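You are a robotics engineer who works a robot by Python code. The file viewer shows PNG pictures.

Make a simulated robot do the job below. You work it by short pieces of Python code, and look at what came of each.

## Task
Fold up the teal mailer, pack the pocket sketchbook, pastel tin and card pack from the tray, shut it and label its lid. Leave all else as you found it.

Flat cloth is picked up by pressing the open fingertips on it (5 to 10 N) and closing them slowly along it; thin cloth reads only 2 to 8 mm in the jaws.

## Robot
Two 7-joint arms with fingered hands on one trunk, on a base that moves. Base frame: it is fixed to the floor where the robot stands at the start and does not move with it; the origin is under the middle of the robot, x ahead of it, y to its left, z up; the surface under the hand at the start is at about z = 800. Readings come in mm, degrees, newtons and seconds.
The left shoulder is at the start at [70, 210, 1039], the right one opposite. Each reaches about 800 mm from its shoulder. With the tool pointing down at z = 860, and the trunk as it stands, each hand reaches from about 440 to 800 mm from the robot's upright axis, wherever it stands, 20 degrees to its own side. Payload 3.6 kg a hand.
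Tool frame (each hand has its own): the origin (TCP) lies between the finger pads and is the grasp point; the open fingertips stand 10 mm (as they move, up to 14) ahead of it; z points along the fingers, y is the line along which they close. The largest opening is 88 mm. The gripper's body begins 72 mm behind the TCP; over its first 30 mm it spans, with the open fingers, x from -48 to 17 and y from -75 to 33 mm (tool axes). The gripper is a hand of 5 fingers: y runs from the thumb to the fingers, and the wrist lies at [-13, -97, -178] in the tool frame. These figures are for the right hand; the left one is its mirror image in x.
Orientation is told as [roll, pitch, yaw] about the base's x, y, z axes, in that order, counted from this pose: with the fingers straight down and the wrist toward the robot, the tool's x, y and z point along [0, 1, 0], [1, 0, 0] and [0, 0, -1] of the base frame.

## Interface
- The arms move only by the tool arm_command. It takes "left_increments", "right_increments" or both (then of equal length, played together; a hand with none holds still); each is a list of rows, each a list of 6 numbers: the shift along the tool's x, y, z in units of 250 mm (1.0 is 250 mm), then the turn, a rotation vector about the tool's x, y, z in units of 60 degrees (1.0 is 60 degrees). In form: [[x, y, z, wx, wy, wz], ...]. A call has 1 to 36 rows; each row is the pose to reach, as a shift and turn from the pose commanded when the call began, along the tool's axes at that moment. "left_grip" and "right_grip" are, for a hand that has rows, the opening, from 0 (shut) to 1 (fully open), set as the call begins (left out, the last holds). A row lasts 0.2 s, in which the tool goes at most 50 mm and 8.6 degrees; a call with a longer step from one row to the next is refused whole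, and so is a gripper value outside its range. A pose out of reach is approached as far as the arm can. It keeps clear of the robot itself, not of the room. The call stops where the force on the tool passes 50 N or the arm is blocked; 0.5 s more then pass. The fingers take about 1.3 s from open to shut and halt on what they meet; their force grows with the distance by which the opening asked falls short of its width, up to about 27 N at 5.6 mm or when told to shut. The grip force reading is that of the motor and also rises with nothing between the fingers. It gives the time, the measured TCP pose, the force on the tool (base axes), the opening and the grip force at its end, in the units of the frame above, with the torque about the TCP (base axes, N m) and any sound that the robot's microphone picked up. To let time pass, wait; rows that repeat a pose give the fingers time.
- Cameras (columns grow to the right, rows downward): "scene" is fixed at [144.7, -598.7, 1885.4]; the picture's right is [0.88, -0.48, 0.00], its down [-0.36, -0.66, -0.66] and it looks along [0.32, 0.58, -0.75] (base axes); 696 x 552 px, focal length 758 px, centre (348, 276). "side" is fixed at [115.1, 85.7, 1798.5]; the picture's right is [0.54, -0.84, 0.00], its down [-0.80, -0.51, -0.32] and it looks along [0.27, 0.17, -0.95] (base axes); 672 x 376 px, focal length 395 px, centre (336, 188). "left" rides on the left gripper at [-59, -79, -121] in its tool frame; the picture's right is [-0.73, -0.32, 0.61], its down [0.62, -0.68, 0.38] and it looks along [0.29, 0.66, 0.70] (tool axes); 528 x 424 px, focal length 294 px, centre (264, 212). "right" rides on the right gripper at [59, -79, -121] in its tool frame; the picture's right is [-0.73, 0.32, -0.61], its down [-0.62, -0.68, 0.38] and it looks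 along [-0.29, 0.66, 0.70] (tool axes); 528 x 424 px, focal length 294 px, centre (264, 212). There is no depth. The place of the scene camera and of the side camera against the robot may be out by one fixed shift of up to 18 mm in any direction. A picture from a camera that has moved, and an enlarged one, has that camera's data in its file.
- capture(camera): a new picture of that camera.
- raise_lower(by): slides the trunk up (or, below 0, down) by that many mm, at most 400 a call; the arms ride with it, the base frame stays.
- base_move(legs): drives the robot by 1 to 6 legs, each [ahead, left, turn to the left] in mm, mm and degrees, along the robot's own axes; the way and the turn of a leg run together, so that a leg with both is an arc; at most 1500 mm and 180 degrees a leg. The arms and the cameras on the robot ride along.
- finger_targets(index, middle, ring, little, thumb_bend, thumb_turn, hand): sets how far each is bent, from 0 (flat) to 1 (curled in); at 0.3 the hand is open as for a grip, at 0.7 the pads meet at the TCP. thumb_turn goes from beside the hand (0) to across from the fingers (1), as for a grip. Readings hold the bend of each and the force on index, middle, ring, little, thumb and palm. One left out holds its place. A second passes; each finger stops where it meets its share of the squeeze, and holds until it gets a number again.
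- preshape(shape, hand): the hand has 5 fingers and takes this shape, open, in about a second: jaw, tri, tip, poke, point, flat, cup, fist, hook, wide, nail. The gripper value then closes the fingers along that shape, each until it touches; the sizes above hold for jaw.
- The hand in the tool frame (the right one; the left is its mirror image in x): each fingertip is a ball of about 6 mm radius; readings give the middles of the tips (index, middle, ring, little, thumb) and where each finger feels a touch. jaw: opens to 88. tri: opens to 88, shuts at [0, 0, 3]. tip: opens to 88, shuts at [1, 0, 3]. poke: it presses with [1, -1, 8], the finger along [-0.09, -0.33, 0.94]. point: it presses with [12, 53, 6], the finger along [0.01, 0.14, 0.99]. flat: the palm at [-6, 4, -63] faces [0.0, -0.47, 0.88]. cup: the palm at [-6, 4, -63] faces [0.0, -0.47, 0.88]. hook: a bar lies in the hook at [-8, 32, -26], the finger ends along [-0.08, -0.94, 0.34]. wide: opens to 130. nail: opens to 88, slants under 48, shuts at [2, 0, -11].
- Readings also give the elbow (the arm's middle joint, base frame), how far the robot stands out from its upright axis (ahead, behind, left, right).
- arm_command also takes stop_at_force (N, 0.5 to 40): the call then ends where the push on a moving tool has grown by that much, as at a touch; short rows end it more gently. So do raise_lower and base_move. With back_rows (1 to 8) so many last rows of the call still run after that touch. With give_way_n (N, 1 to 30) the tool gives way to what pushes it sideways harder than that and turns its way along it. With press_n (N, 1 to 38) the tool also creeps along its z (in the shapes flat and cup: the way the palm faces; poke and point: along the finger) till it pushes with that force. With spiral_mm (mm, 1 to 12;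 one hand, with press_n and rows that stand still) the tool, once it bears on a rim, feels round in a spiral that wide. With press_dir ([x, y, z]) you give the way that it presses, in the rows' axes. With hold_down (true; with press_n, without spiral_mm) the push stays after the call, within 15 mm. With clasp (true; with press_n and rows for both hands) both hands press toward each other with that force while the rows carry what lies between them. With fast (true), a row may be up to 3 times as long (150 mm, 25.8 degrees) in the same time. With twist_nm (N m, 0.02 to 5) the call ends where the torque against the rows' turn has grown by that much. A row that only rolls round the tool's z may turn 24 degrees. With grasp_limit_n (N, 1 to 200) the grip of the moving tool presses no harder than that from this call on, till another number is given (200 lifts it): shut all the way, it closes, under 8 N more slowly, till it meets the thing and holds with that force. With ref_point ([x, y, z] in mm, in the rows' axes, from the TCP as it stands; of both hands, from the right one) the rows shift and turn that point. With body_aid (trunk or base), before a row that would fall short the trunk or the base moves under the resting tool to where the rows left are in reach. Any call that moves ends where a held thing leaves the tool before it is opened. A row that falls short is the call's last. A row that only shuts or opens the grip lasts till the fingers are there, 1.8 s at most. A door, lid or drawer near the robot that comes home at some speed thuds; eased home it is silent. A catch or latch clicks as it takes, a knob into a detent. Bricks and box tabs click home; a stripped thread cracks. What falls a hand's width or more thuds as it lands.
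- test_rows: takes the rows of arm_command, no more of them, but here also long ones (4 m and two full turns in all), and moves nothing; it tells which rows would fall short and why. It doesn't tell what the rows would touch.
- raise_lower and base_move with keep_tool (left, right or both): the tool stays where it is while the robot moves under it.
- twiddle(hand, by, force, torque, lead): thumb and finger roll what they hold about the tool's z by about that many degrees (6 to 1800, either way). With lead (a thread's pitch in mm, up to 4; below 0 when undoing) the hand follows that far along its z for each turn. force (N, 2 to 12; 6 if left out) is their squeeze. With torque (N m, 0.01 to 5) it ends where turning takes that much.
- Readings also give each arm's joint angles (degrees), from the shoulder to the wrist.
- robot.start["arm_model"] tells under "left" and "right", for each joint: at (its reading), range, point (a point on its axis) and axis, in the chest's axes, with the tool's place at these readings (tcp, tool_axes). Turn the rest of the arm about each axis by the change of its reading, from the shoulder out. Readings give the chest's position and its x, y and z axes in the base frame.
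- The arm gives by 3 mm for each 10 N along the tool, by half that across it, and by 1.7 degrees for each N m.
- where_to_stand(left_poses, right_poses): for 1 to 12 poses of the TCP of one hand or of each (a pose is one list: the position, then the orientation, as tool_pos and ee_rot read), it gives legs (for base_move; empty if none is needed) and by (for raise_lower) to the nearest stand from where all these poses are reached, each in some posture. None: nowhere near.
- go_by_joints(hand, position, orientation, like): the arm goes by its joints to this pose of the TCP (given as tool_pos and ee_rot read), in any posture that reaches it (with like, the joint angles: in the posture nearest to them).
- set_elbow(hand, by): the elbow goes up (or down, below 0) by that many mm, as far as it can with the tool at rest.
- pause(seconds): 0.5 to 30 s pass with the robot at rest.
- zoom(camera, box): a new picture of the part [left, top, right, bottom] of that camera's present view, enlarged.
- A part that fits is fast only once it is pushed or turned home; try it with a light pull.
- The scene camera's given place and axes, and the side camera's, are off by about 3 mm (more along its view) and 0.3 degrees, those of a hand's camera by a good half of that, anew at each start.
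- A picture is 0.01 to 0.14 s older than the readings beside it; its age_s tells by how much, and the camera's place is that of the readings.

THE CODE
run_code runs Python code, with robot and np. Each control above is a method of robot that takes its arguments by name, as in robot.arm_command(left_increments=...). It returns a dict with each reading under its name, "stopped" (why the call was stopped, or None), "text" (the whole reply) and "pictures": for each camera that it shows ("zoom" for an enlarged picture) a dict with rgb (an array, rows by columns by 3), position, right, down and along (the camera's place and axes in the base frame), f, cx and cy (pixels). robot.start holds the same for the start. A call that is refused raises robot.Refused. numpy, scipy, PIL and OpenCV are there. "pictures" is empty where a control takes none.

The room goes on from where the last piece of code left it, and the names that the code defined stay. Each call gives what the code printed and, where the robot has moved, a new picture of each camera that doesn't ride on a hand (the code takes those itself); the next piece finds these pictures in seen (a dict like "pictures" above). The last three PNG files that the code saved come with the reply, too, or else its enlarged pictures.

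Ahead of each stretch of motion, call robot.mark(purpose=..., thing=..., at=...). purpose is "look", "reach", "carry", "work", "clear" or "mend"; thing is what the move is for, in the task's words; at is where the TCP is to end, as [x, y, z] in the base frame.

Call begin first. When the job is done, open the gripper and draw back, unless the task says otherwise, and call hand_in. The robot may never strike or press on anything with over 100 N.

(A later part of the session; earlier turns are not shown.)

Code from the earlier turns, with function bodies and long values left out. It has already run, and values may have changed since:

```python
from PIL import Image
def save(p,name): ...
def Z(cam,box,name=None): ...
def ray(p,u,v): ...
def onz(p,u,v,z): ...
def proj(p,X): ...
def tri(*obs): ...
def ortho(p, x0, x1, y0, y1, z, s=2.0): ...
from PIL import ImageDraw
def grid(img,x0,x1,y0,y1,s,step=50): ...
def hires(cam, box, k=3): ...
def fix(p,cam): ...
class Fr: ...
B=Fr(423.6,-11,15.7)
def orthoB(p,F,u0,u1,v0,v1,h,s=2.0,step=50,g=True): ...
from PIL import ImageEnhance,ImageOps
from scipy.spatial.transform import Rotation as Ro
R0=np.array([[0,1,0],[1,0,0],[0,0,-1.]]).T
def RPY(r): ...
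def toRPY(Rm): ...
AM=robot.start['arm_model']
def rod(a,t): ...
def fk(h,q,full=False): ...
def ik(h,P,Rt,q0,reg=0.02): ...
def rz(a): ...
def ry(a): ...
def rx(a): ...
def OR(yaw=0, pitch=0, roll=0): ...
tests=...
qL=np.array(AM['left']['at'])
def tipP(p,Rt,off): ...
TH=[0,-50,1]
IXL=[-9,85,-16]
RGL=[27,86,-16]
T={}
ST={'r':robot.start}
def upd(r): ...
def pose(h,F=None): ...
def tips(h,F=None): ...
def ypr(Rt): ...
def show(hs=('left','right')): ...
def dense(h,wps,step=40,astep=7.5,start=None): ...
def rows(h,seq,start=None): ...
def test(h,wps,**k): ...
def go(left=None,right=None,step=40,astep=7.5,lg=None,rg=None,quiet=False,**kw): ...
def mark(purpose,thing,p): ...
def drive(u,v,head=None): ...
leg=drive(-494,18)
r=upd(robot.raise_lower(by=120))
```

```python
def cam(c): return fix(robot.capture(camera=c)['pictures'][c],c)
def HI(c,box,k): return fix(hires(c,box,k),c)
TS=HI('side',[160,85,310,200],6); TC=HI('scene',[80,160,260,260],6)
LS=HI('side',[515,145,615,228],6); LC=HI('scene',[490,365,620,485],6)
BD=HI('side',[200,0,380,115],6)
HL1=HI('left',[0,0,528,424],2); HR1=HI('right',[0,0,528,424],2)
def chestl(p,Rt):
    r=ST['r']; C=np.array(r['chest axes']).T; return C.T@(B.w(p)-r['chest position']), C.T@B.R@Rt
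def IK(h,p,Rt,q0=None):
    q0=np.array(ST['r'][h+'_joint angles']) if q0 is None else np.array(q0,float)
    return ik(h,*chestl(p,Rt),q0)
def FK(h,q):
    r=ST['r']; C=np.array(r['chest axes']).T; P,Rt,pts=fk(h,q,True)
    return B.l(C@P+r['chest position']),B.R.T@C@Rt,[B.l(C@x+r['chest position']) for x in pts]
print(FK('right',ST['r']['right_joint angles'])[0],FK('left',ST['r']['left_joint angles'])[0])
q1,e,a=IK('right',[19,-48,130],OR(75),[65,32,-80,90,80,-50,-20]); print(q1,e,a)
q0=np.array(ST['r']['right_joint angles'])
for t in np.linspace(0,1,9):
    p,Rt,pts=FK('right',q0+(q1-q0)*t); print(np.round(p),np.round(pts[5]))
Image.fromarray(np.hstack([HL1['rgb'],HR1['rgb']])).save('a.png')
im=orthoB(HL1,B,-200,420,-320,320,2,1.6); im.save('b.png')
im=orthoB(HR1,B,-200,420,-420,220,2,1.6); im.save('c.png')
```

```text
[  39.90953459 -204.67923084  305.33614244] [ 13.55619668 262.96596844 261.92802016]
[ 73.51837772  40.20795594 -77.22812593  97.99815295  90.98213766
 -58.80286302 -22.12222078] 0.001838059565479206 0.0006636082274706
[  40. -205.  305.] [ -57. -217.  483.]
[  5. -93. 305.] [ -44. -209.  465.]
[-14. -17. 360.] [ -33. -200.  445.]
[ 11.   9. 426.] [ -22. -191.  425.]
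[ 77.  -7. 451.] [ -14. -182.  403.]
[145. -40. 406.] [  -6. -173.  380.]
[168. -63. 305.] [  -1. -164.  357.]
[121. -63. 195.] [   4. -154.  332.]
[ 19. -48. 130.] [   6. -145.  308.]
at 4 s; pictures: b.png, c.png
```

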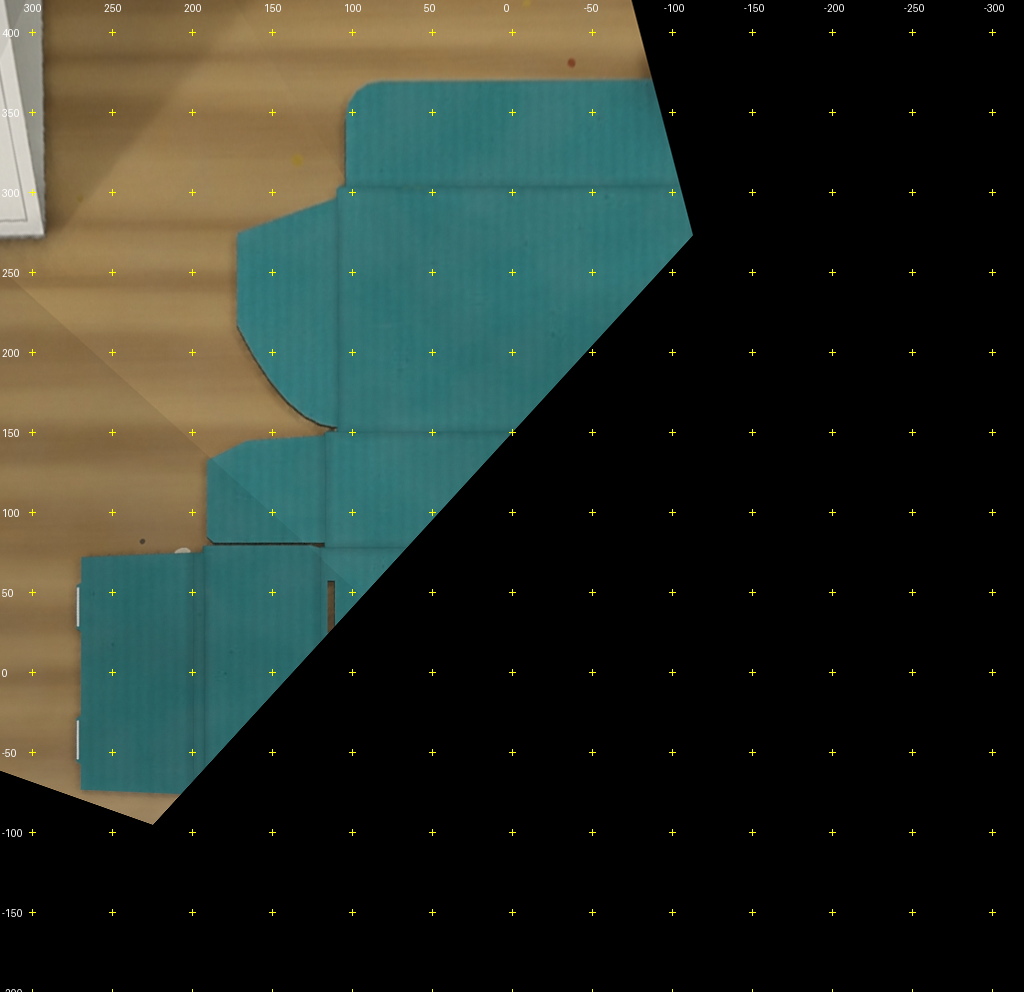

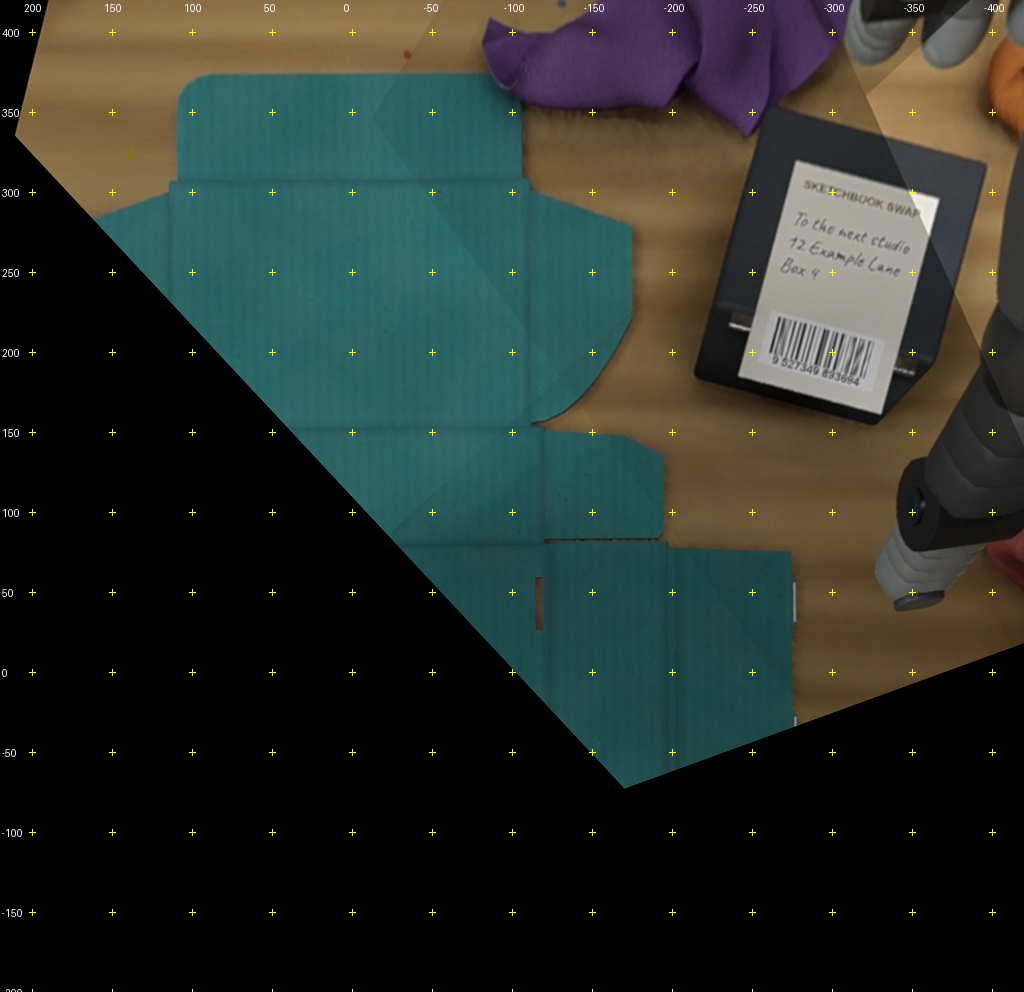

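```python
def byjoints(h,p,Rt,like=None):
    a=dict(hand=h,position=B.w(p).tolist(),orientation=toRPY(B.R@Rt).tolist())
    if like is not None: a['like']=[float(x) for x in like]
    return upd(robot.go_by_joints(**a))
mark('reach','teal mailer',[19,-48,5])
for zt in (150,230,300):
    q1,e,a=IK('right',[19,-48,zt],OR(75),[65,32,-80,90,80,-50,-20])
    try:
        r=byjoints('right',[19,-48,zt],OR(75),q1); show(); break
    except robot.Refused as ex: print(zt,ex)
```

```text
t 8.5 stopped: None
left tcp [ 16.3 264.2 260.8] ypr [ 0.2  0.2 -0.1] F [-0.  -0.5  0.3] gap 87.6 ff [0.0, 0.1, 0.0, 0.1, 0.0, 0.1] q [ 92  65 -76 119  68 -81  54]
right tcp [ 19.  -47.1 150.5] ypr [75.1  0.1  0. ] F [0.6 1.  0.1] gap 87.7 ff [0.0, 0.0, 0.1, 0.0, 0.0, 0.0] q [ 77  41 -77  99  93 -60 -21]
at 8 s; pictures: scene, side
```

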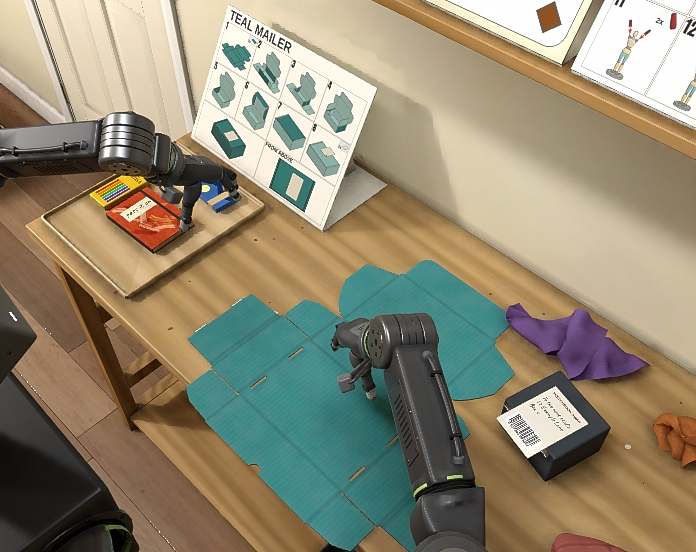

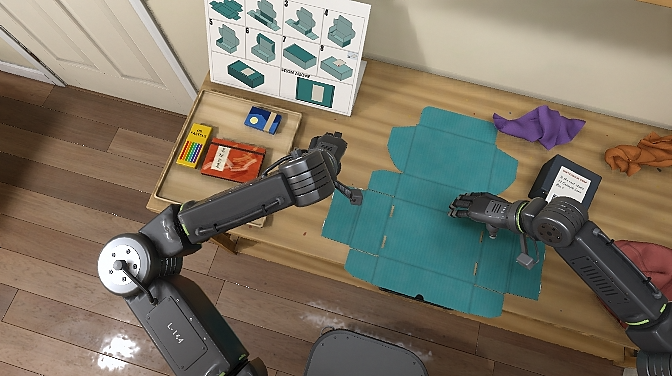

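```python
mark('reach','teal mailer',[10,-35,11])
go(right=[([10,-35,60],OR(75),35),([10,-35,26],None,20)],rg=0.5)
go(right=[([10,-35,0],None,4)],stop_at_force=4)
print(tips('right').round(1))
```

```text
t 10.1 stopped: None
right tcp [  8.8 -35.1  26.4] ypr [75.1  0.1  0. ] F [ 0.3 -0.3  0. ] gap 42.7 ff [0.0, 0.0, 0.1, 0.0, 0.0, 0.0] q [ 64  38 -82  94  84 -49 -25]
t 11.8 stopped: stopped in row 6 (right hand): the force on the tool changed by as much as was asked; the commanded pose now lies on the row's line, as far along as the tool got
right tcp [ 12.5 -35.5  13. ] ypr [75.1  0.1  0. ] F [-0.   0.2 -0.3] gap 44.0 ff [0.0, 0.2, 0.0, 0.0, 0.0, 0.1] q [ 63  37 -82  92  84 -48 -26]
[[ 14.4  -7.4  10. ]
 [ 28.8 -10.3  10.2]
 [ 42.5 -13.6  13.3]
 [ 53.7 -15.9  22.7]
 [  4.7 -62.8  11.1]]
at 12 s; pictures: scene, side
```

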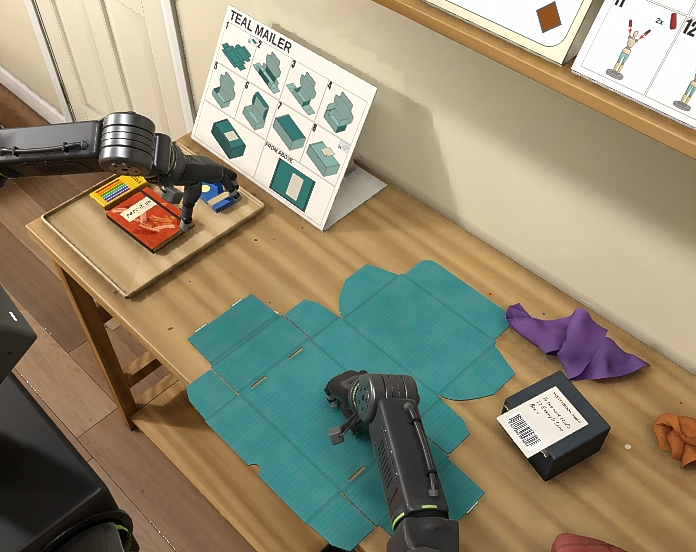

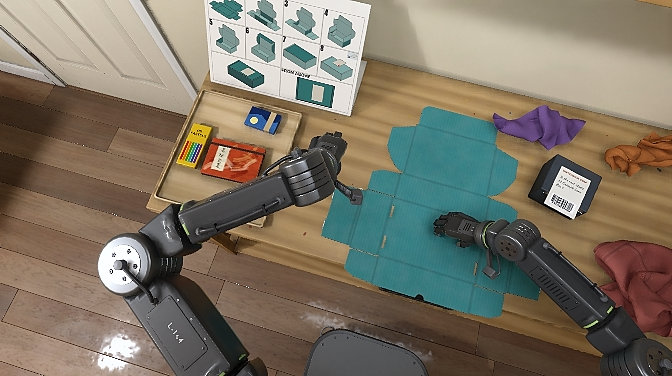

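```python
p,Rt=pose('right')
mark('work','teal mailer',p+[-14,18,-2])
go(right=[(p,Rt),(p,Rt),(p,Rt),(p+[-14,18,0],Rt,5)],press_n=5,hold_down=True)
print(tips('right').round(1))
HS=HI('side',[310,90,560,330],3)
ImageEnhance.Brightness(orthoB(HS,B,-200,420,-320,320,2,1.8)).enhance(1.6).save('a.png')
```

```text
t 14.1 stopped: None
right tcp [ -2.6 -19.2  14.1] ypr [75.1 -0.1  0. ] F [ 1.3 -1.6  4. ] gap 42.5 ff [2.7, 1.2, 0.0, 0.0, 0.1, 0.0] q [ 62  36 -82  95  80 -48 -21]
[[ -1.3   8.4  10.8]
 [ 13.8   6.6  11.4]
 [ 27.3   2.7  14.6]
 [ 38.5   0.4  24. ]
 [-11.1 -46.   12.2]]
at 14 s; pictures: scene, side, a.png
```

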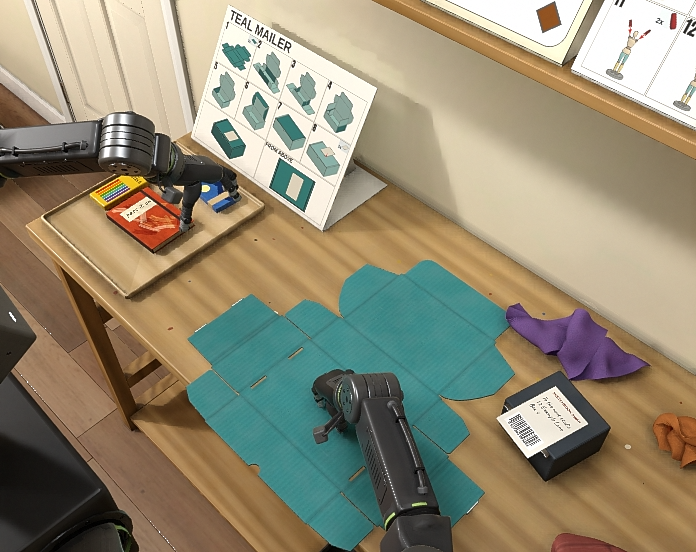

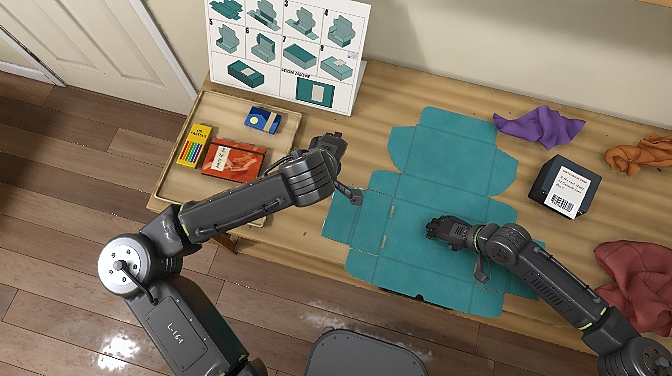

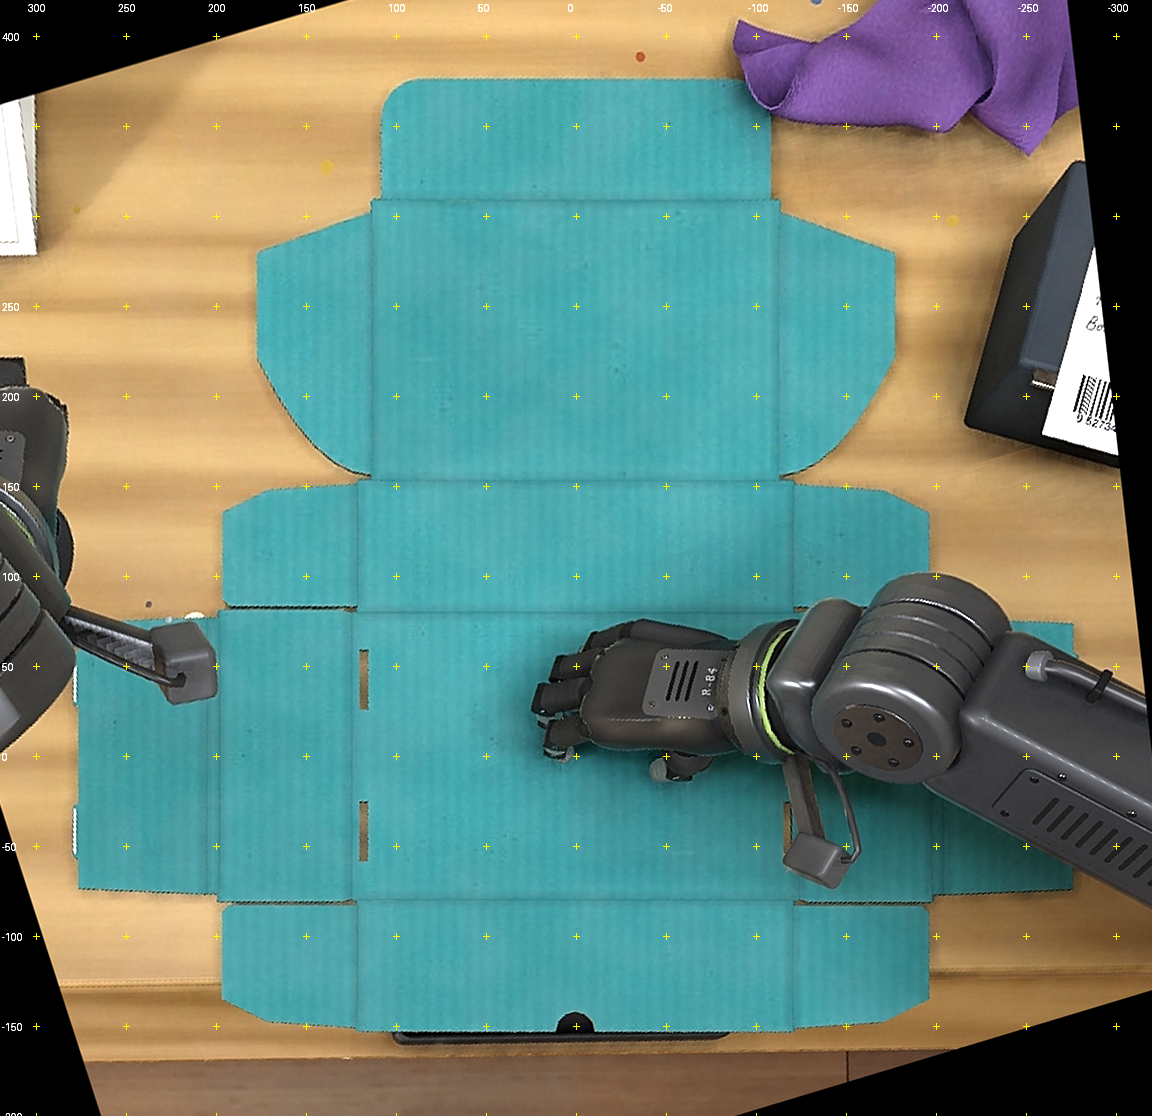

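```python
p,Rt=pose('right')
mark('work','teal mailer',p)
go(right=[(p,Rt)]*4,press_n=10,hold_down=True)
print(tips('right').round(1))
mark('reach','teal mailer front wall',[-215,70,-28])
r=upd(robot.finger_targets(hand='left',index=0,middle=0,ring=0,little=0))
print(r['left_fingertips'],r['left_bend'],r['left_shape']); show()
Z('scene',[130,130,290,260],'a.png')
```

```text
t 15.6 stopped: None
right tcp [ -2.7 -17.3  13.1] ypr [75.   0.  -0.4] F [ 1.8  0.8 11.9] gap 44.2 ff [0.4, 4.2, 0.1, 0.0, 7.3, 0.0] q [ 62  36 -82  95  79 -48 -21]
[[ -0.2  10.4  10.5]
 [ 13.3   7.6  10.8]
 [ 27.3   4.6  13.7]
 [ 38.4   2.2  23.1]
 [ -9.9 -45.   10.5]]
[[-10.0, 80.3, -18.8], [9.5, 89.2, -16.4], [26.6, 82.2, -19.9], [45.2, 63.9, -31.7], [-0.5, -50.2, 1.3]] [0.0, 0.0, 0.0, 0.0, 0.31, 0.99] fingers
t 18.0 stopped: None
left tcp [ 13.3 264.2 260.9] ypr [ 0.3  0.2 -0.2] F [ 0.4  0.5 -0.2] gap 117.0 ff [0.0, 0.0, 0.1, 0.0, 0.1, 0.1] q [ 92  64 -76 119  68 -81  54]
right tcp [ -2.9 -17.6  12.9] ypr [75.1 -0.1 -0.3] F [ 1.  1. 10.] gap 43.9 ff [0.9, 6.4, 0.0, 0.0, 3.1, 0.0] q [ 62  36 -82  95  80 -48 -21]
at 18 s; pictures: scene, side, a.png
```

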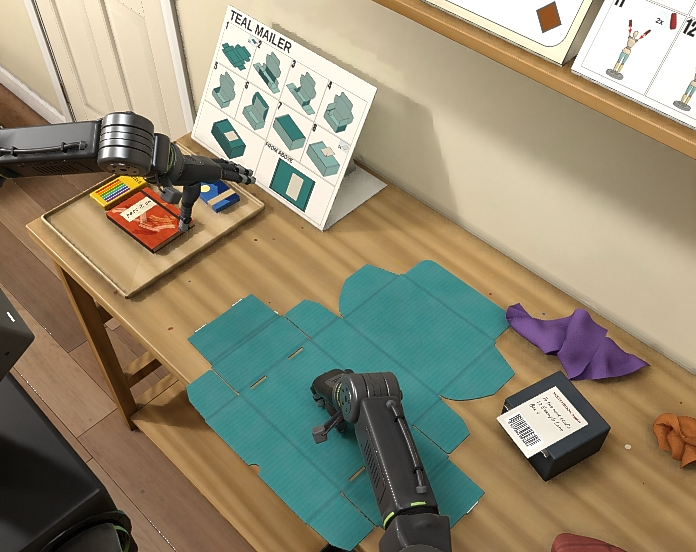

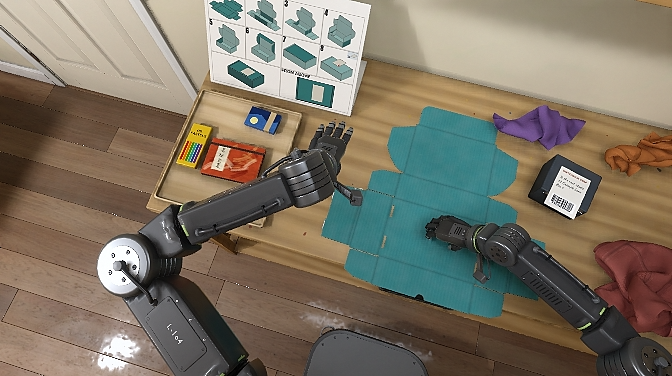

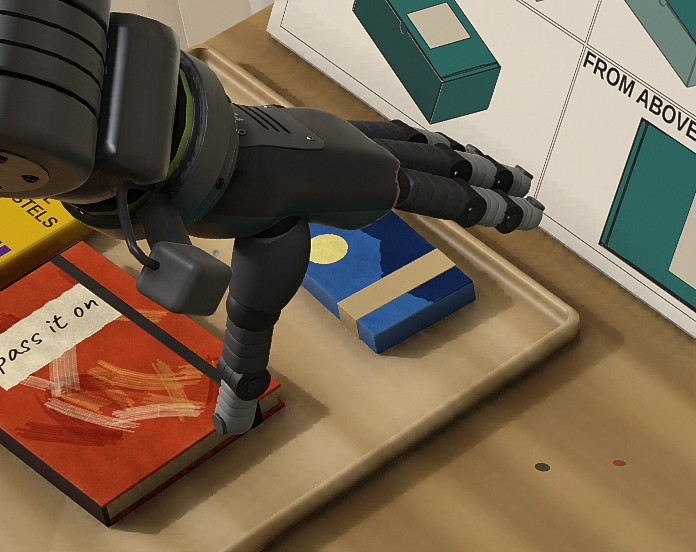

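```python
RG=np.array([26.6,82.2,-19.9])
def fw(th,r,v=45,off=8):
    t=np.radians(th); return np.array([-79.5-r*np.cos(t)-off*np.sin(t),v,2.5+r*np.sin(t)-off*np.cos(t)])
Rf=OR(-45)
def W(p,Rt,off,st=None): 
    w=(tipP(p,Rt,off),Rt); return w if st is None else w+(st,)
appr=[([-130,215,150],OR(-25)),W([-172,60,30],Rf,RG),W([-168,48,-24],Rf,RG,25),W([-141,45,-28],Rf,RG,14)]
arc=[W(fw(th,r),Rf,RG,10) for th,r in [(0,60),(15,58),(30,56),(45,54),(60,52),(75,50),(90,48),(100,48),(108,48)]]
test('left',appr+arc)
q=None
for p,Rt in dense('left',appr+arc)[::3]:
    q,e,a=IK('left',p,Rt,q); print(p.round(),q.round(),round(e,1))
```

```text
left 33 left hand would fall short: row 5, 6, 7, 8, 9, 10, 11, 12, 13, 14, 15, 16, 17, 18, 19, 20, 21, 22, 23, 24, 25, 26, 27 (row 5: joint 4 at its end (1 is at the shoulder); short by 35.0 mm and 5.0 degrees; another posture of the arm reaches the last pose; with body_aid the robot looks for a place from which the rows are in reach)
left fingertips at the last pose, as now bent (base frame): [[323.0, -17.0, 850.0], [340.0, -4.0, 847.0], [343.0, 15.0, 851.0], [336.0, 39.0, 862.0], [214.0, 56.0, 830.0]]
[-15. 254. 239.] [ 99.  69. -88. 125.  69. -74.  55.] 0.0
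[-101.  225.  172.] [ 93.  78. -94. 143.  60. -64.  52.] 0.0
[-170.  176.  103.] [ 106.   69. -128.  144.   48.  -47.   56.] 25.0
[-229.  119.   33.] [  89.   50. -136.  144.   11.  -50.   82.] 30.4
[-246.   91.  -26.] [  67.   46. -128.  143.   -3.  -64.   80.] 0.0
[-218.   84.  -48.] [  63.   46. -122.  136.    0.  -58.   75.] 0.0
[-216.   84.  -25.] [  62.   48. -117.  139.    5.  -60.   71.] 0.0
[-212.   84.   -3.] [  63.   49. -113.  142.    9.  -62.   68.] 0.0
[-200.   84.   15.] [  65.   50. -110.  143.   15.  -62.   65.] 0.0
[-183.   84.   26.] [  68.   51. -108.  142.   20.  -61.   63.] 0.0
[-164.   84.   31.] [  69.   51. -106.  140.   24.  -58.   60.] 0.0
at 18 s; pictures: scene, side
```

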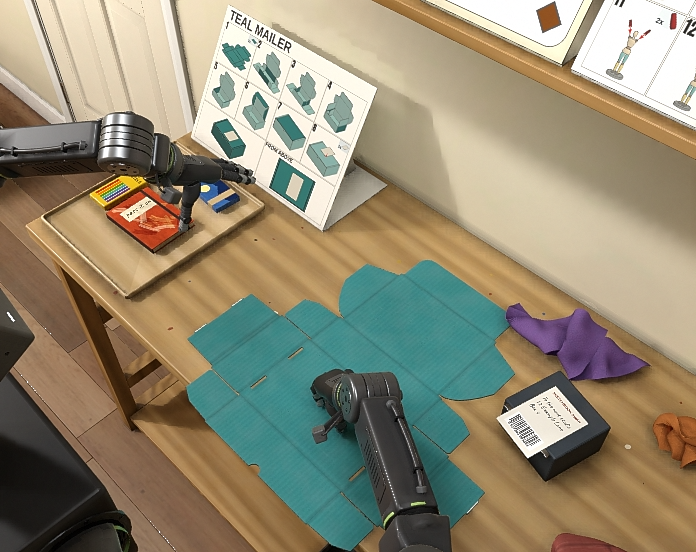

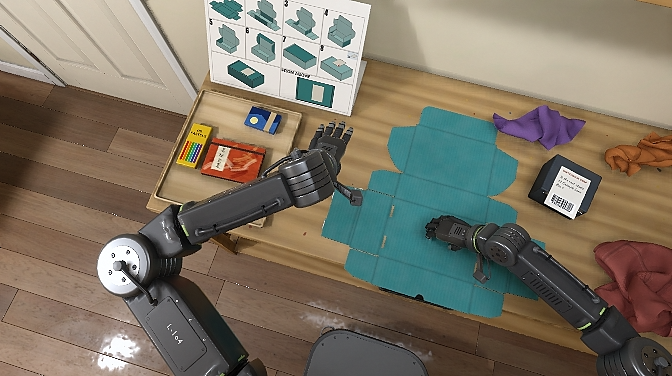

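```python
def chk(h,wps,k=3,**kw):
    q=None
    for p,Rt in dense(h,wps,**kw)[::k]:
        q,e,a=IK(h,p,Rt,q); print(p.round(),q.round(),round(e,1))
Rf=OR(-52,-20)
appr=[([-50,240,140],OR(-32,-10)),([-135,185,45],OR(-50,-18)),W([-170,55,25],Rf,RG),W([-168,46,-16],Rf,RG,22),W([-141,45,-19],Rf,RG,14)]
arc=[W(fw(th,r),Rf,RG,10) for th,r in [(0,60),(15,58),(30,56),(45,54),(60,53),(75,52),(90,52),(100,52),(108,52)]]
test('left',appr+arc); chk('left',appr+arc)
```

```text
left 33 every row is in reach
left fingertips at the last pose, as now bent (base frame): [[321.0, -14.0, 853.0], [340.0, -4.0, 853.0], [344.0, 15.0, 855.0], [338.0, 42.0, 859.0], [234.0, 63.0, 790.0]]
[  1. 259. 237.] [ 95.  69. -85. 123.  68. -71.  52.] 0.0
[-37. 245. 164.] [ 85.  79. -91. 131.  60. -47.  38.] 0.0
[-92. 212.  92.] [ 72.  82. -98. 136.  43. -26.  34.] 0.0
[-160.  162.   28.] [ 45.  78. -91. 138.   3. -20.  54.] 0.0
[-234.   94.  -22.] [ 23.  65. -89. 138. -26. -33.  64.] 0.0
[-219.   85.  -64.] [ 21.  59. -87. 128. -29. -29.  66.] 0.0
[-204.   84.  -52.] [ 25.  59. -88. 129. -24. -29.  64.] 0.0
[-199.   84.  -30.] [ 28.  61. -88. 133. -19. -31.  61.] 0.0
[-188.   84.  -12.] [ 32.  61. -89. 135. -13. -32.  59.] 0.0
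[-171.   84.    1.] [ 37.  61. -89. 135.  -7. -32.  57.] 0.0
[-152.   84.    8.] [ 41.  61. -89. 134.  -2. -31.  55.] 0.0
at 18 s; pictures: scene, side
```

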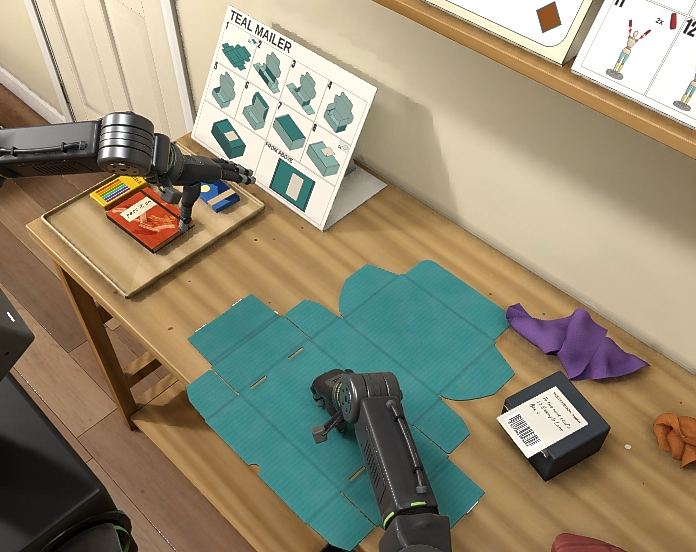

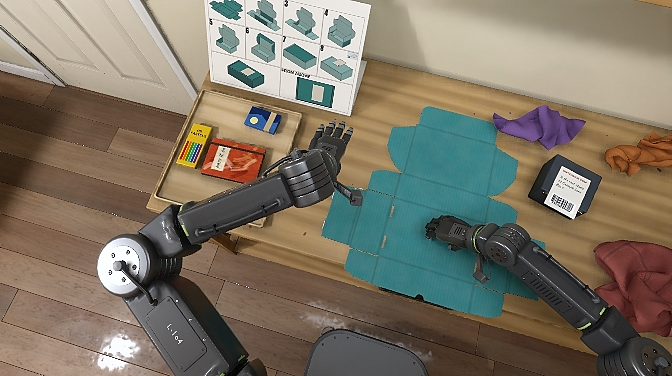

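```python
mark('reach','teal mailer front wall',appr[-1][0])
go(left=appr); show(('right',)); print(tips('left').round(1))
save(cam('left'),'a.png'); Z('scene',[150,360,350,520],'b.png')
```

```text
t 22.1 stopped: None
left tcp [-204.9   84.7  -65.2] ypr [-52.2 -20.1   0.2] F [-0.2  0.5  0.5] gap 119.2 ff [0.0, 0.1, 0.1, 0.0, 0.0, 0.1] q [ 24  58 -88 127 -28 -28  66]
t 22.1 stopped: None
right tcp [ -3.2 -17.1  12.8] ypr [75.2 -0.3 -0.2] F [ 1.4  1.9 10.2] gap 43.9 ff [1.0, 5.1, 0.1, 0.1, 4.1, 0.1] q [ 62  36 -82  95  80 -48 -22]
[[-169.9   23.1  -17.7]
 [-149.6   28.8  -19.1]
 [-140.9   45.4  -18.2]
 [-138.9   72.8  -14.2]
 [-233.9  121.3  -83.7]]
at 22 s; pictures: scene, side, a.png, b.png
```

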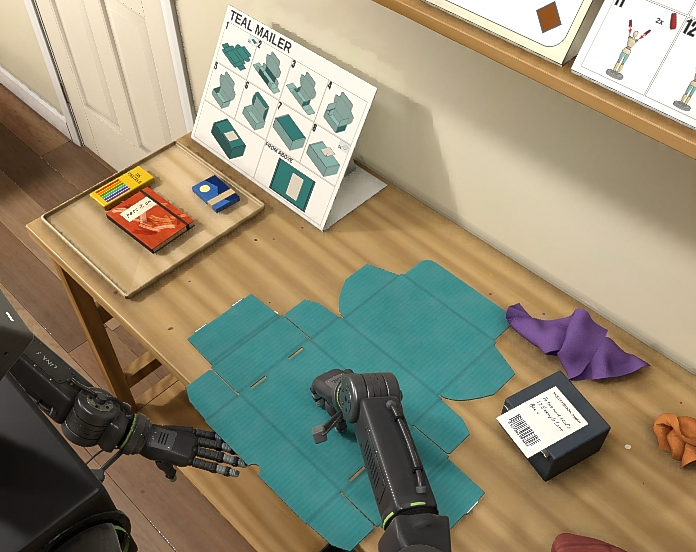

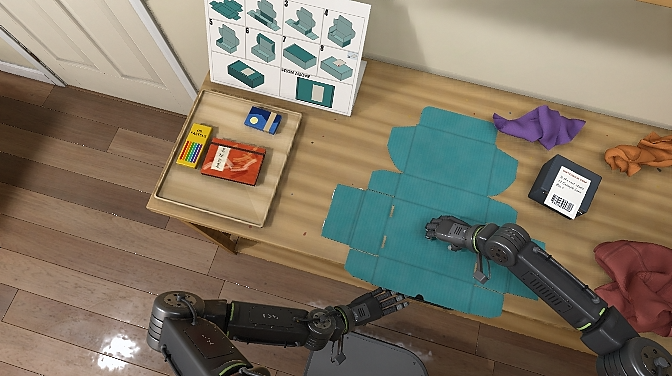

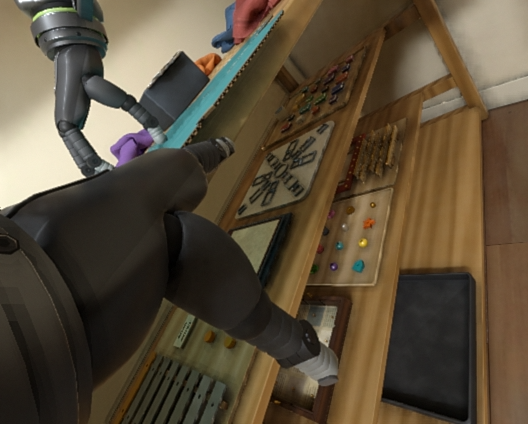

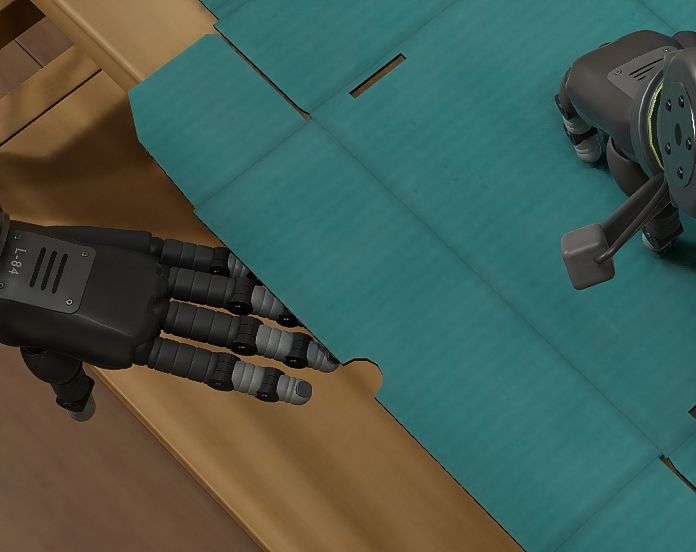

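```python
mark('work','teal mailer front wall',arc[-1][0])
r=go(left=arc); show(('right',)); print(tips('left').round(1))
print(r['text'])
Z('scene',[150,330,400,552],'b.png'); Z('side',[320,190,540,320],'a.png')
```

```text
t 25.9 stopped: None
left tcp [-136.    83.1    7.4] ypr [-52.5 -20.    0.2] F [-4.4 -0.1 -1.8] gap 119.3 ff [0.0, 0.0, 3.8, 0.0, 0.0, 0.0] q [ 45  60 -91 131   0 -30  55]
t 25.9 stopped: None
right tcp [ -3.2 -17.7  13.2] ypr [75.1 -0.1 -0.1] F [ 0.7  0.7 11.8] gap 46.3 ff [7.1, 0.0, 0.1, 0.0, 3.0, 0.0] q [ 62  36 -82  95  80 -48 -22]
[[-101.2   21.2   54.7]
 [ -80.9   26.8   53.4]
 [ -70.1   45.5   53.2]
 [ -68.9   71.7   58.8]
 [-164.8  119.9  -11. ]]
clock: 25.9
left_tool_pos: [270.4, 33.3, 807.4]
left_ee_rot: [0.2, -20.0, -36.8]
left_wrist_force: [-4.2, -1.3, -1.8]
left_wrist_torque: [0.11, -0.06, -0.19]
left_finger_gap: 119.3
left_finger_force: 2.2
left_shape: fingers
left_bend: [0.0, 0.0, 0.0, 0.0, 0.31, 0.99]
left_finger forces: [0.0, 0.0, 3.8, 0.0, 0.0, 0.0]
left_fingertips: [[-10.0, 82.2, -20.5], [9.5, 89.2, -16.4], [29.4, 81.4, -19.0], [46.4, 64.5, -31.1], [-0.5, -50.2, 1.3]]
left_touch: [-, -, [32.9, 86.6, -20.3], -, -]
left_joint angles: [45.1, 59.8, -91.4, 131.4, 0.0, -30.0, 55.4]
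left_elbow: [6.4, 368.5, 1029.0]
right_tool_pos: [425.5, -27.8, 813.2]
right_ee_rot: [-0.1, -0.1, 90.8]
right_wrist_force: [0.5, 0.9, 11.8]
right_still pressing with: 10
right_wrist_torque: [0.11, 0.07, 0.01]
right_finger_gap: 46.3
right_finger_force: 11.6
right_shape: jaw
right_bend: [0.5, 0.5, 0.5, 0.5, 0.46, 0.99]
right_finger forces: [7.1, 0.0, 0.1, 0.0, 3.0, 0.0]
right_fingertips: [[4.6, 27.9, 4.0], [-9.0, 28.2, 2.4], [-23.3, 28.9, -0.4], [-34.7, 29.5, -9.8], [1.0, -29.0, 2.7]]
right_touch: [[8.0, 30.2, 10.0], -, -, -, [4.2, -33.0, 9.8]]
right_joint angles: [62.4, 35.6, -82.4, 94.8, 79.7, -47.9, -21.5]
right_elbow: [338.7, -397.2, 1037.8]
left joints allow a turn about the tool's z of: [270.0, -60.0]
trunk travel left (down, up): [-692.0, 248.0]
robot x, y, heading: [-54.5, -130.0, 16.1]
stands out: [549.0, 267.0, 523.0, 433.0]
chest position: [-58.6, -128.9, 1156.3]
chest axes: [[0.962, 0.2731, -0.0008], [-0.2731, 0.962, -0.0003], [0.0006, 0.0005, 1.0]]
at 27 s; pictures: scene, side, b.png, a.png
```

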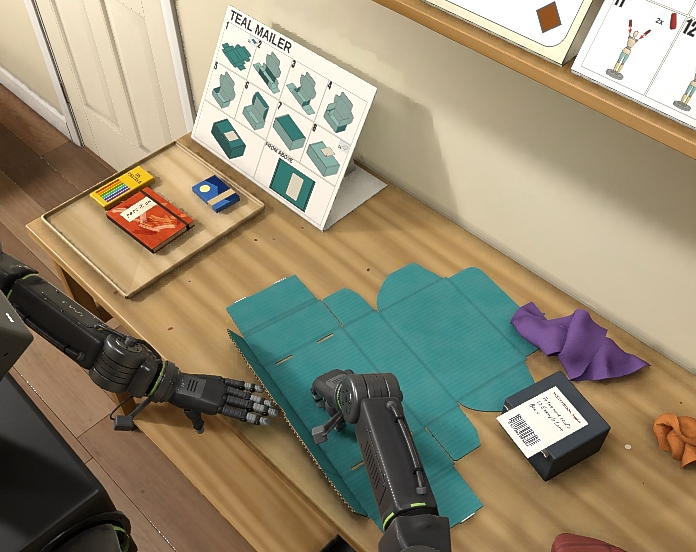

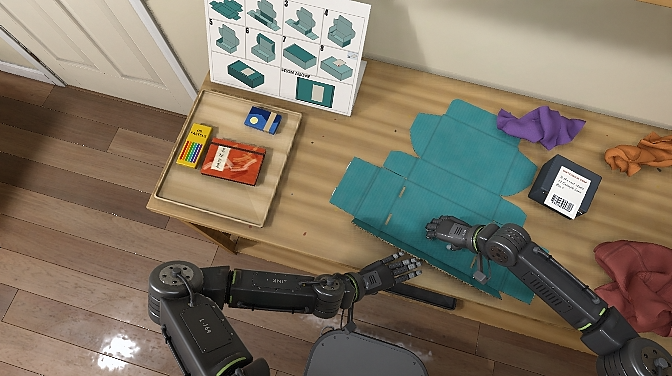

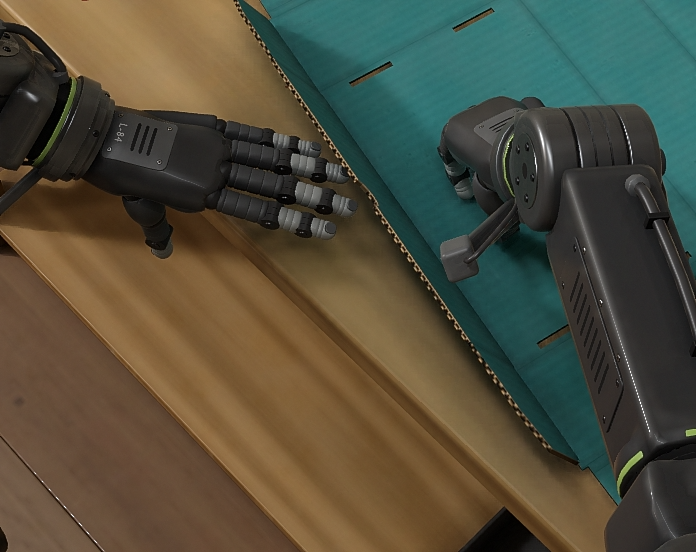

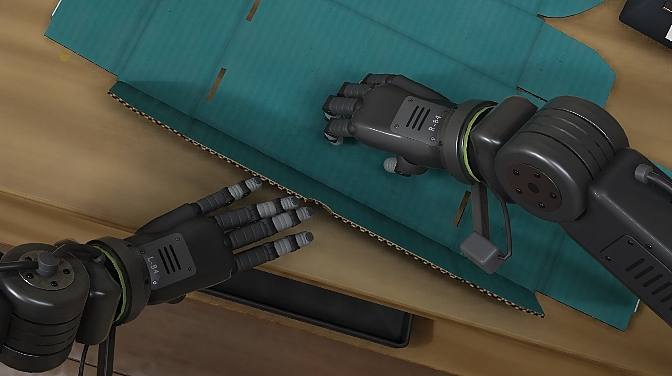

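```python
T0=Fr(B.o[0],B.o[1],B.a)   # table frame (B stays this; X is the box frame)
X=Fr(B.o[0],B.o[1],B.a)
def setX(u,v,a): X.set(*B.w([u,v,0])[:2],B.a+a); X.uva=(u,v,a)
def model(A):
    # A: dict of fold angles; returns dict of polygons in the box frame
    g=lambda k:A.get(k,0); P={}; z0=np.array([0,0,3.])
    def T(o,Rm,pts): return np.array([o+Rm@np.array([a,b,0.]) for a,b in pts])
    P['base']=T(z0,np.eye(3),[(-79.5,-124),(79.5,-124),(79.5,124),(-79.5,124)])
    for nm,sg in (('f',-1),('b',1)):
        o=z0+[sg*79.5,0,0]; Rm=ry(-sg*g(nm))
        P[nm]=T(o,Rm,[(0,-121),(sg*73.5,-121),(sg*73.5,121),(0,121)])
        for e,s in (('L',1),('R',-1)):
            P[nm+e]=T(o+[0,s*121,0],Rm@rx(s*g(nm+e)),[(sg*a,s*b) for a,b in [(3.5,0),(3.5,72),(6.5,75),(55,75),(68,50),(72,0)]])
    o=z0+[79.5,0,0]+ry(-g('b'))@[73.5,0,0]; Rm=ry(-g('b')-g('lid'))
    P['lid']=T(o,Rm,[(0,-113),(156.5,-113),(156.5,113),(0,113)])
    for e,s in (('L',1),('R',-1)):
        P['l'+e]=T(o+[0,s*113,0],Rm@rx(s*g('l'+e)),[(a,s*b) for a,b in [(3,0),(5,12),(10,22),(19,33),(33,44),(50,55),(68,64),(127,64),(149,0)]])
    P['tuck']=T(o+Rm@[156.5,0,0],Rm@ry(-g('tuck')),[(0,-108),(47,-108),(61,-102),(67,-88),(67,88),(61,102),(47,108),(0,108)])
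    for e,s in (('L',1),('R',-1)):
        o=z0+[0,s*124,0]; Rm=rx(s*g('s'+e)); P['s'+e]=T(o,Rm,[(-81,0),(81,0),(81,s*74.5),(-81,s*74.5)])
        o=o+Rm@[0,s*74.5,0]; Rm=Rm@rx(s*g('i'+e)/2); o=o+Rm@[0,s*6,0]; Rm=Rm@rx(s*g('i'+e)/2)
        P['i'+e]=T(o,Rm,[(-77,0),(77,0),(74,s*72),(-74,s*72)])
    return P
def overlay(p,A,name=None,keys=None,gain=1.4):
    im=Image.fromarray(np.clip(np.asarray(p['rgb']).astype(float)*gain,0,255).astype('uint8')); d=ImageDraw.Draw(im)
    for k,pl in model(A).items():
        if keys and k not in keys: continue
        Wp=X.w(pl)
        if ((Wp-p['position'])@np.array(p['along'])).min()<10: continue
        uv=proj(p,Wp); d.line([tuple(x) for x in np.r_[uv,uv[:1]]],fill=(255,40,40),width=1)
    if name: im.save(name)
    return im
HS=HI('side',[310,80,600,320],3); HC=HI('scene',[200,230,660,552],2)
ImageEnhance.Brightness(orthoB(HS,B,-200,500,-380,320,3,1.6)).enhance(1.6).save('a.png')
orthoB(HC,B,-200,500,-380,320,3,1.6).save('b.png')
```

```text
at 27 s; pictures: a.png, b.png
```

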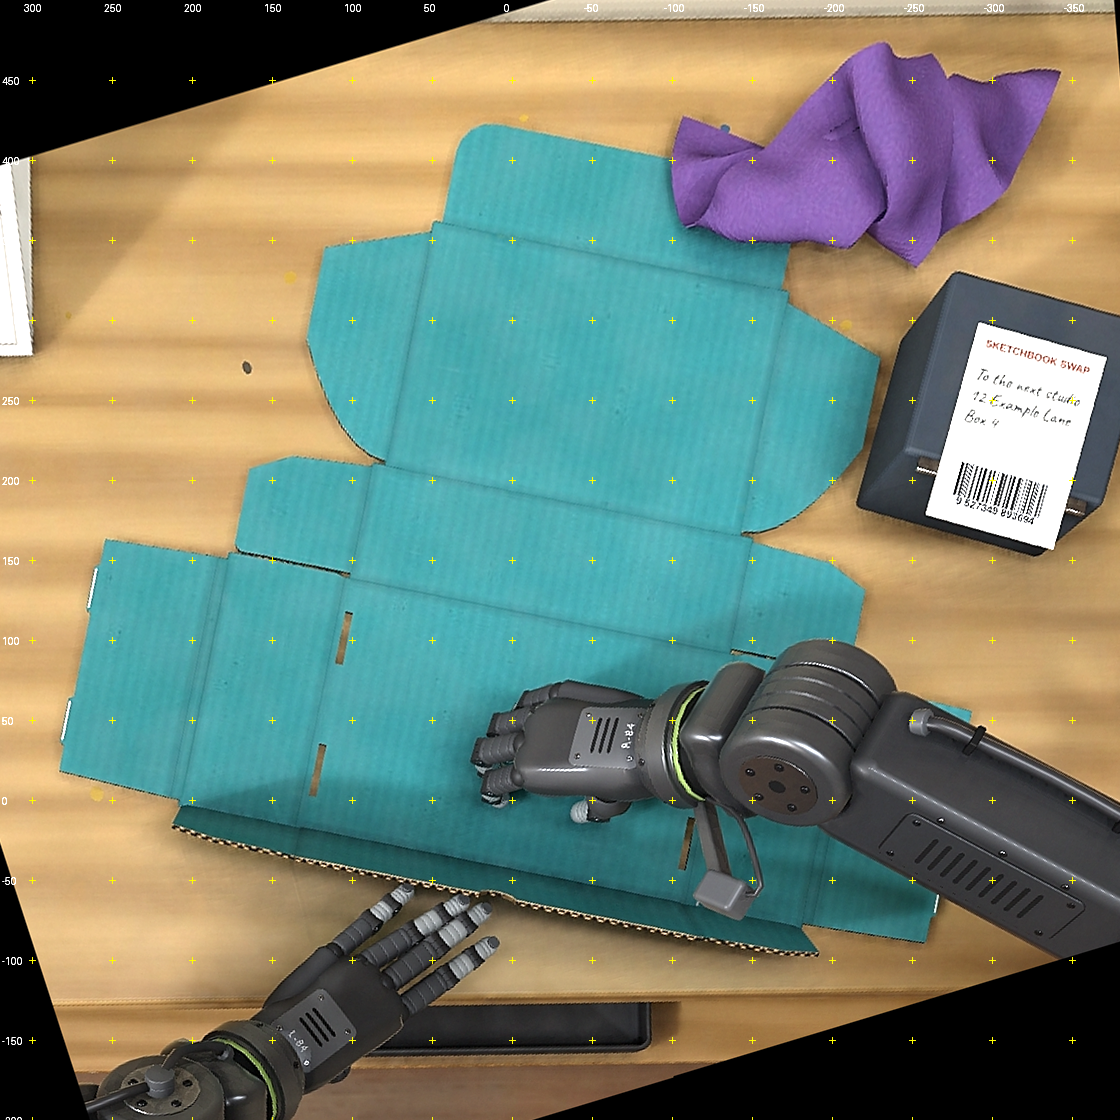

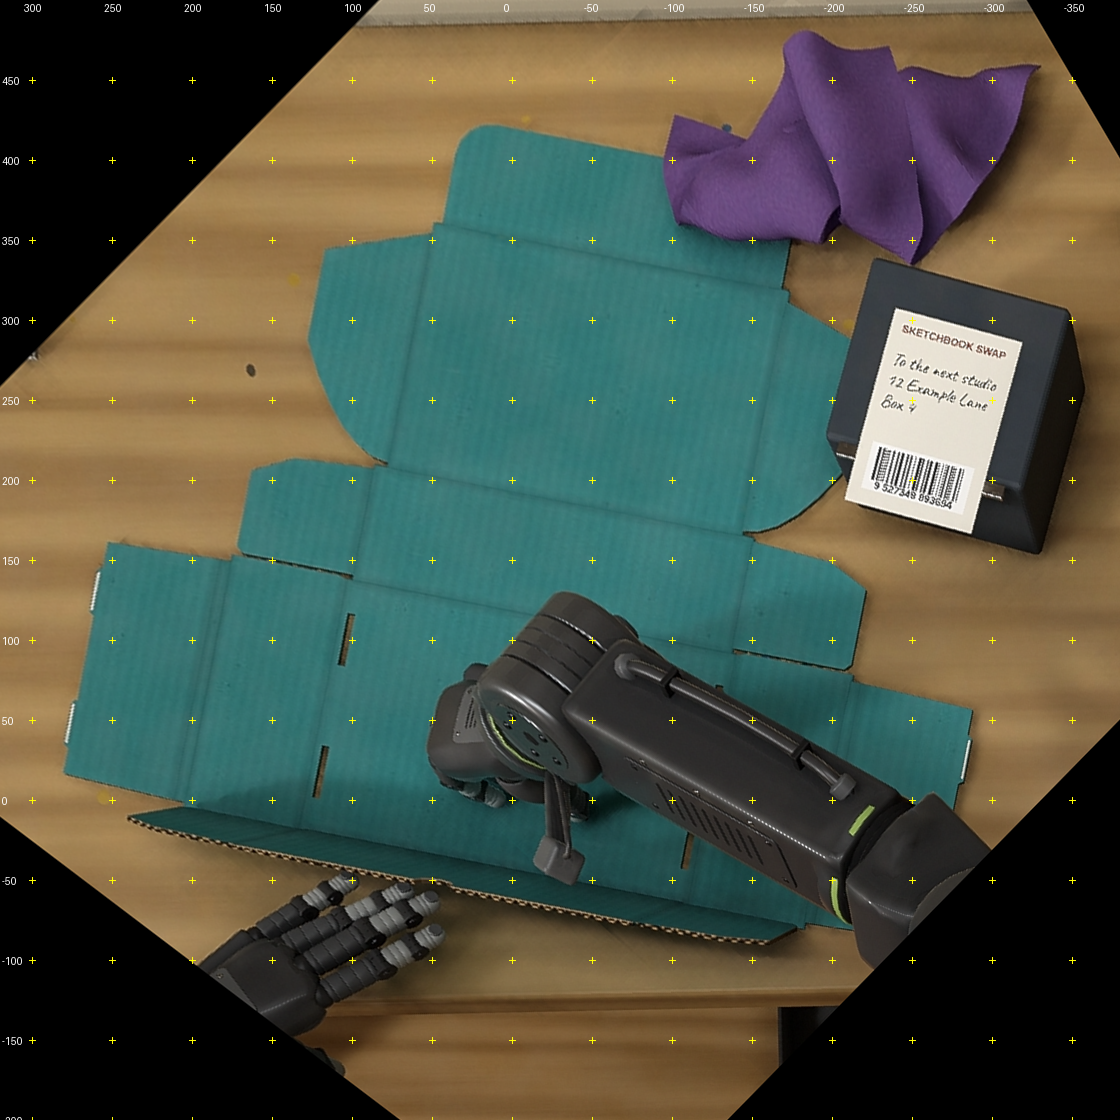

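```python
setX(35,-2,-11.0)
w=W([-150,15,12],Rf,RG,18)
mark('mend','teal mailer',w[0])
go(left=[w]); show(('right',)); print(tips('left').round(1))
HS=HI('side',[310,80,600,320],3); HC=HI('scene',[200,230,660,552],2)
overlay(HS,{'f':30},'a.png'); overlay(HC,{'f':30},'b.png')
```

```text
t 28.6 stopped: None
left tcp [-213.4   54.2  -35.2] ypr [-51.5 -19.6  -0.3] F [ 0.3 -1.  -1.1] gap 119.2 ff [0.1, 0.0, 0.0, 0.1, 0.0, 0.0] q [ 28  55 -91 133 -21 -38  62]
t 28.6 stopped: None
right tcp [ -2.7 -18.1  14.4] ypr [75.1 -0.2 -0.2] F [-0.2  0.4 11.4] gap 47.0 ff [0.1, 5.9, 0.0, 0.0, 5.4, 0.0] q [ 62  36 -82  95  80 -48 -22]
[[-177.2   -7.2   11.7]
 [-157.    -1.3   10.1]
 [-148.    16.3   11.1]
 [-146.7   43.2   15.3]
 [-243.    90.5  -53.3]]
at 29 s; pictures: scene, side, a.png, b.png
```

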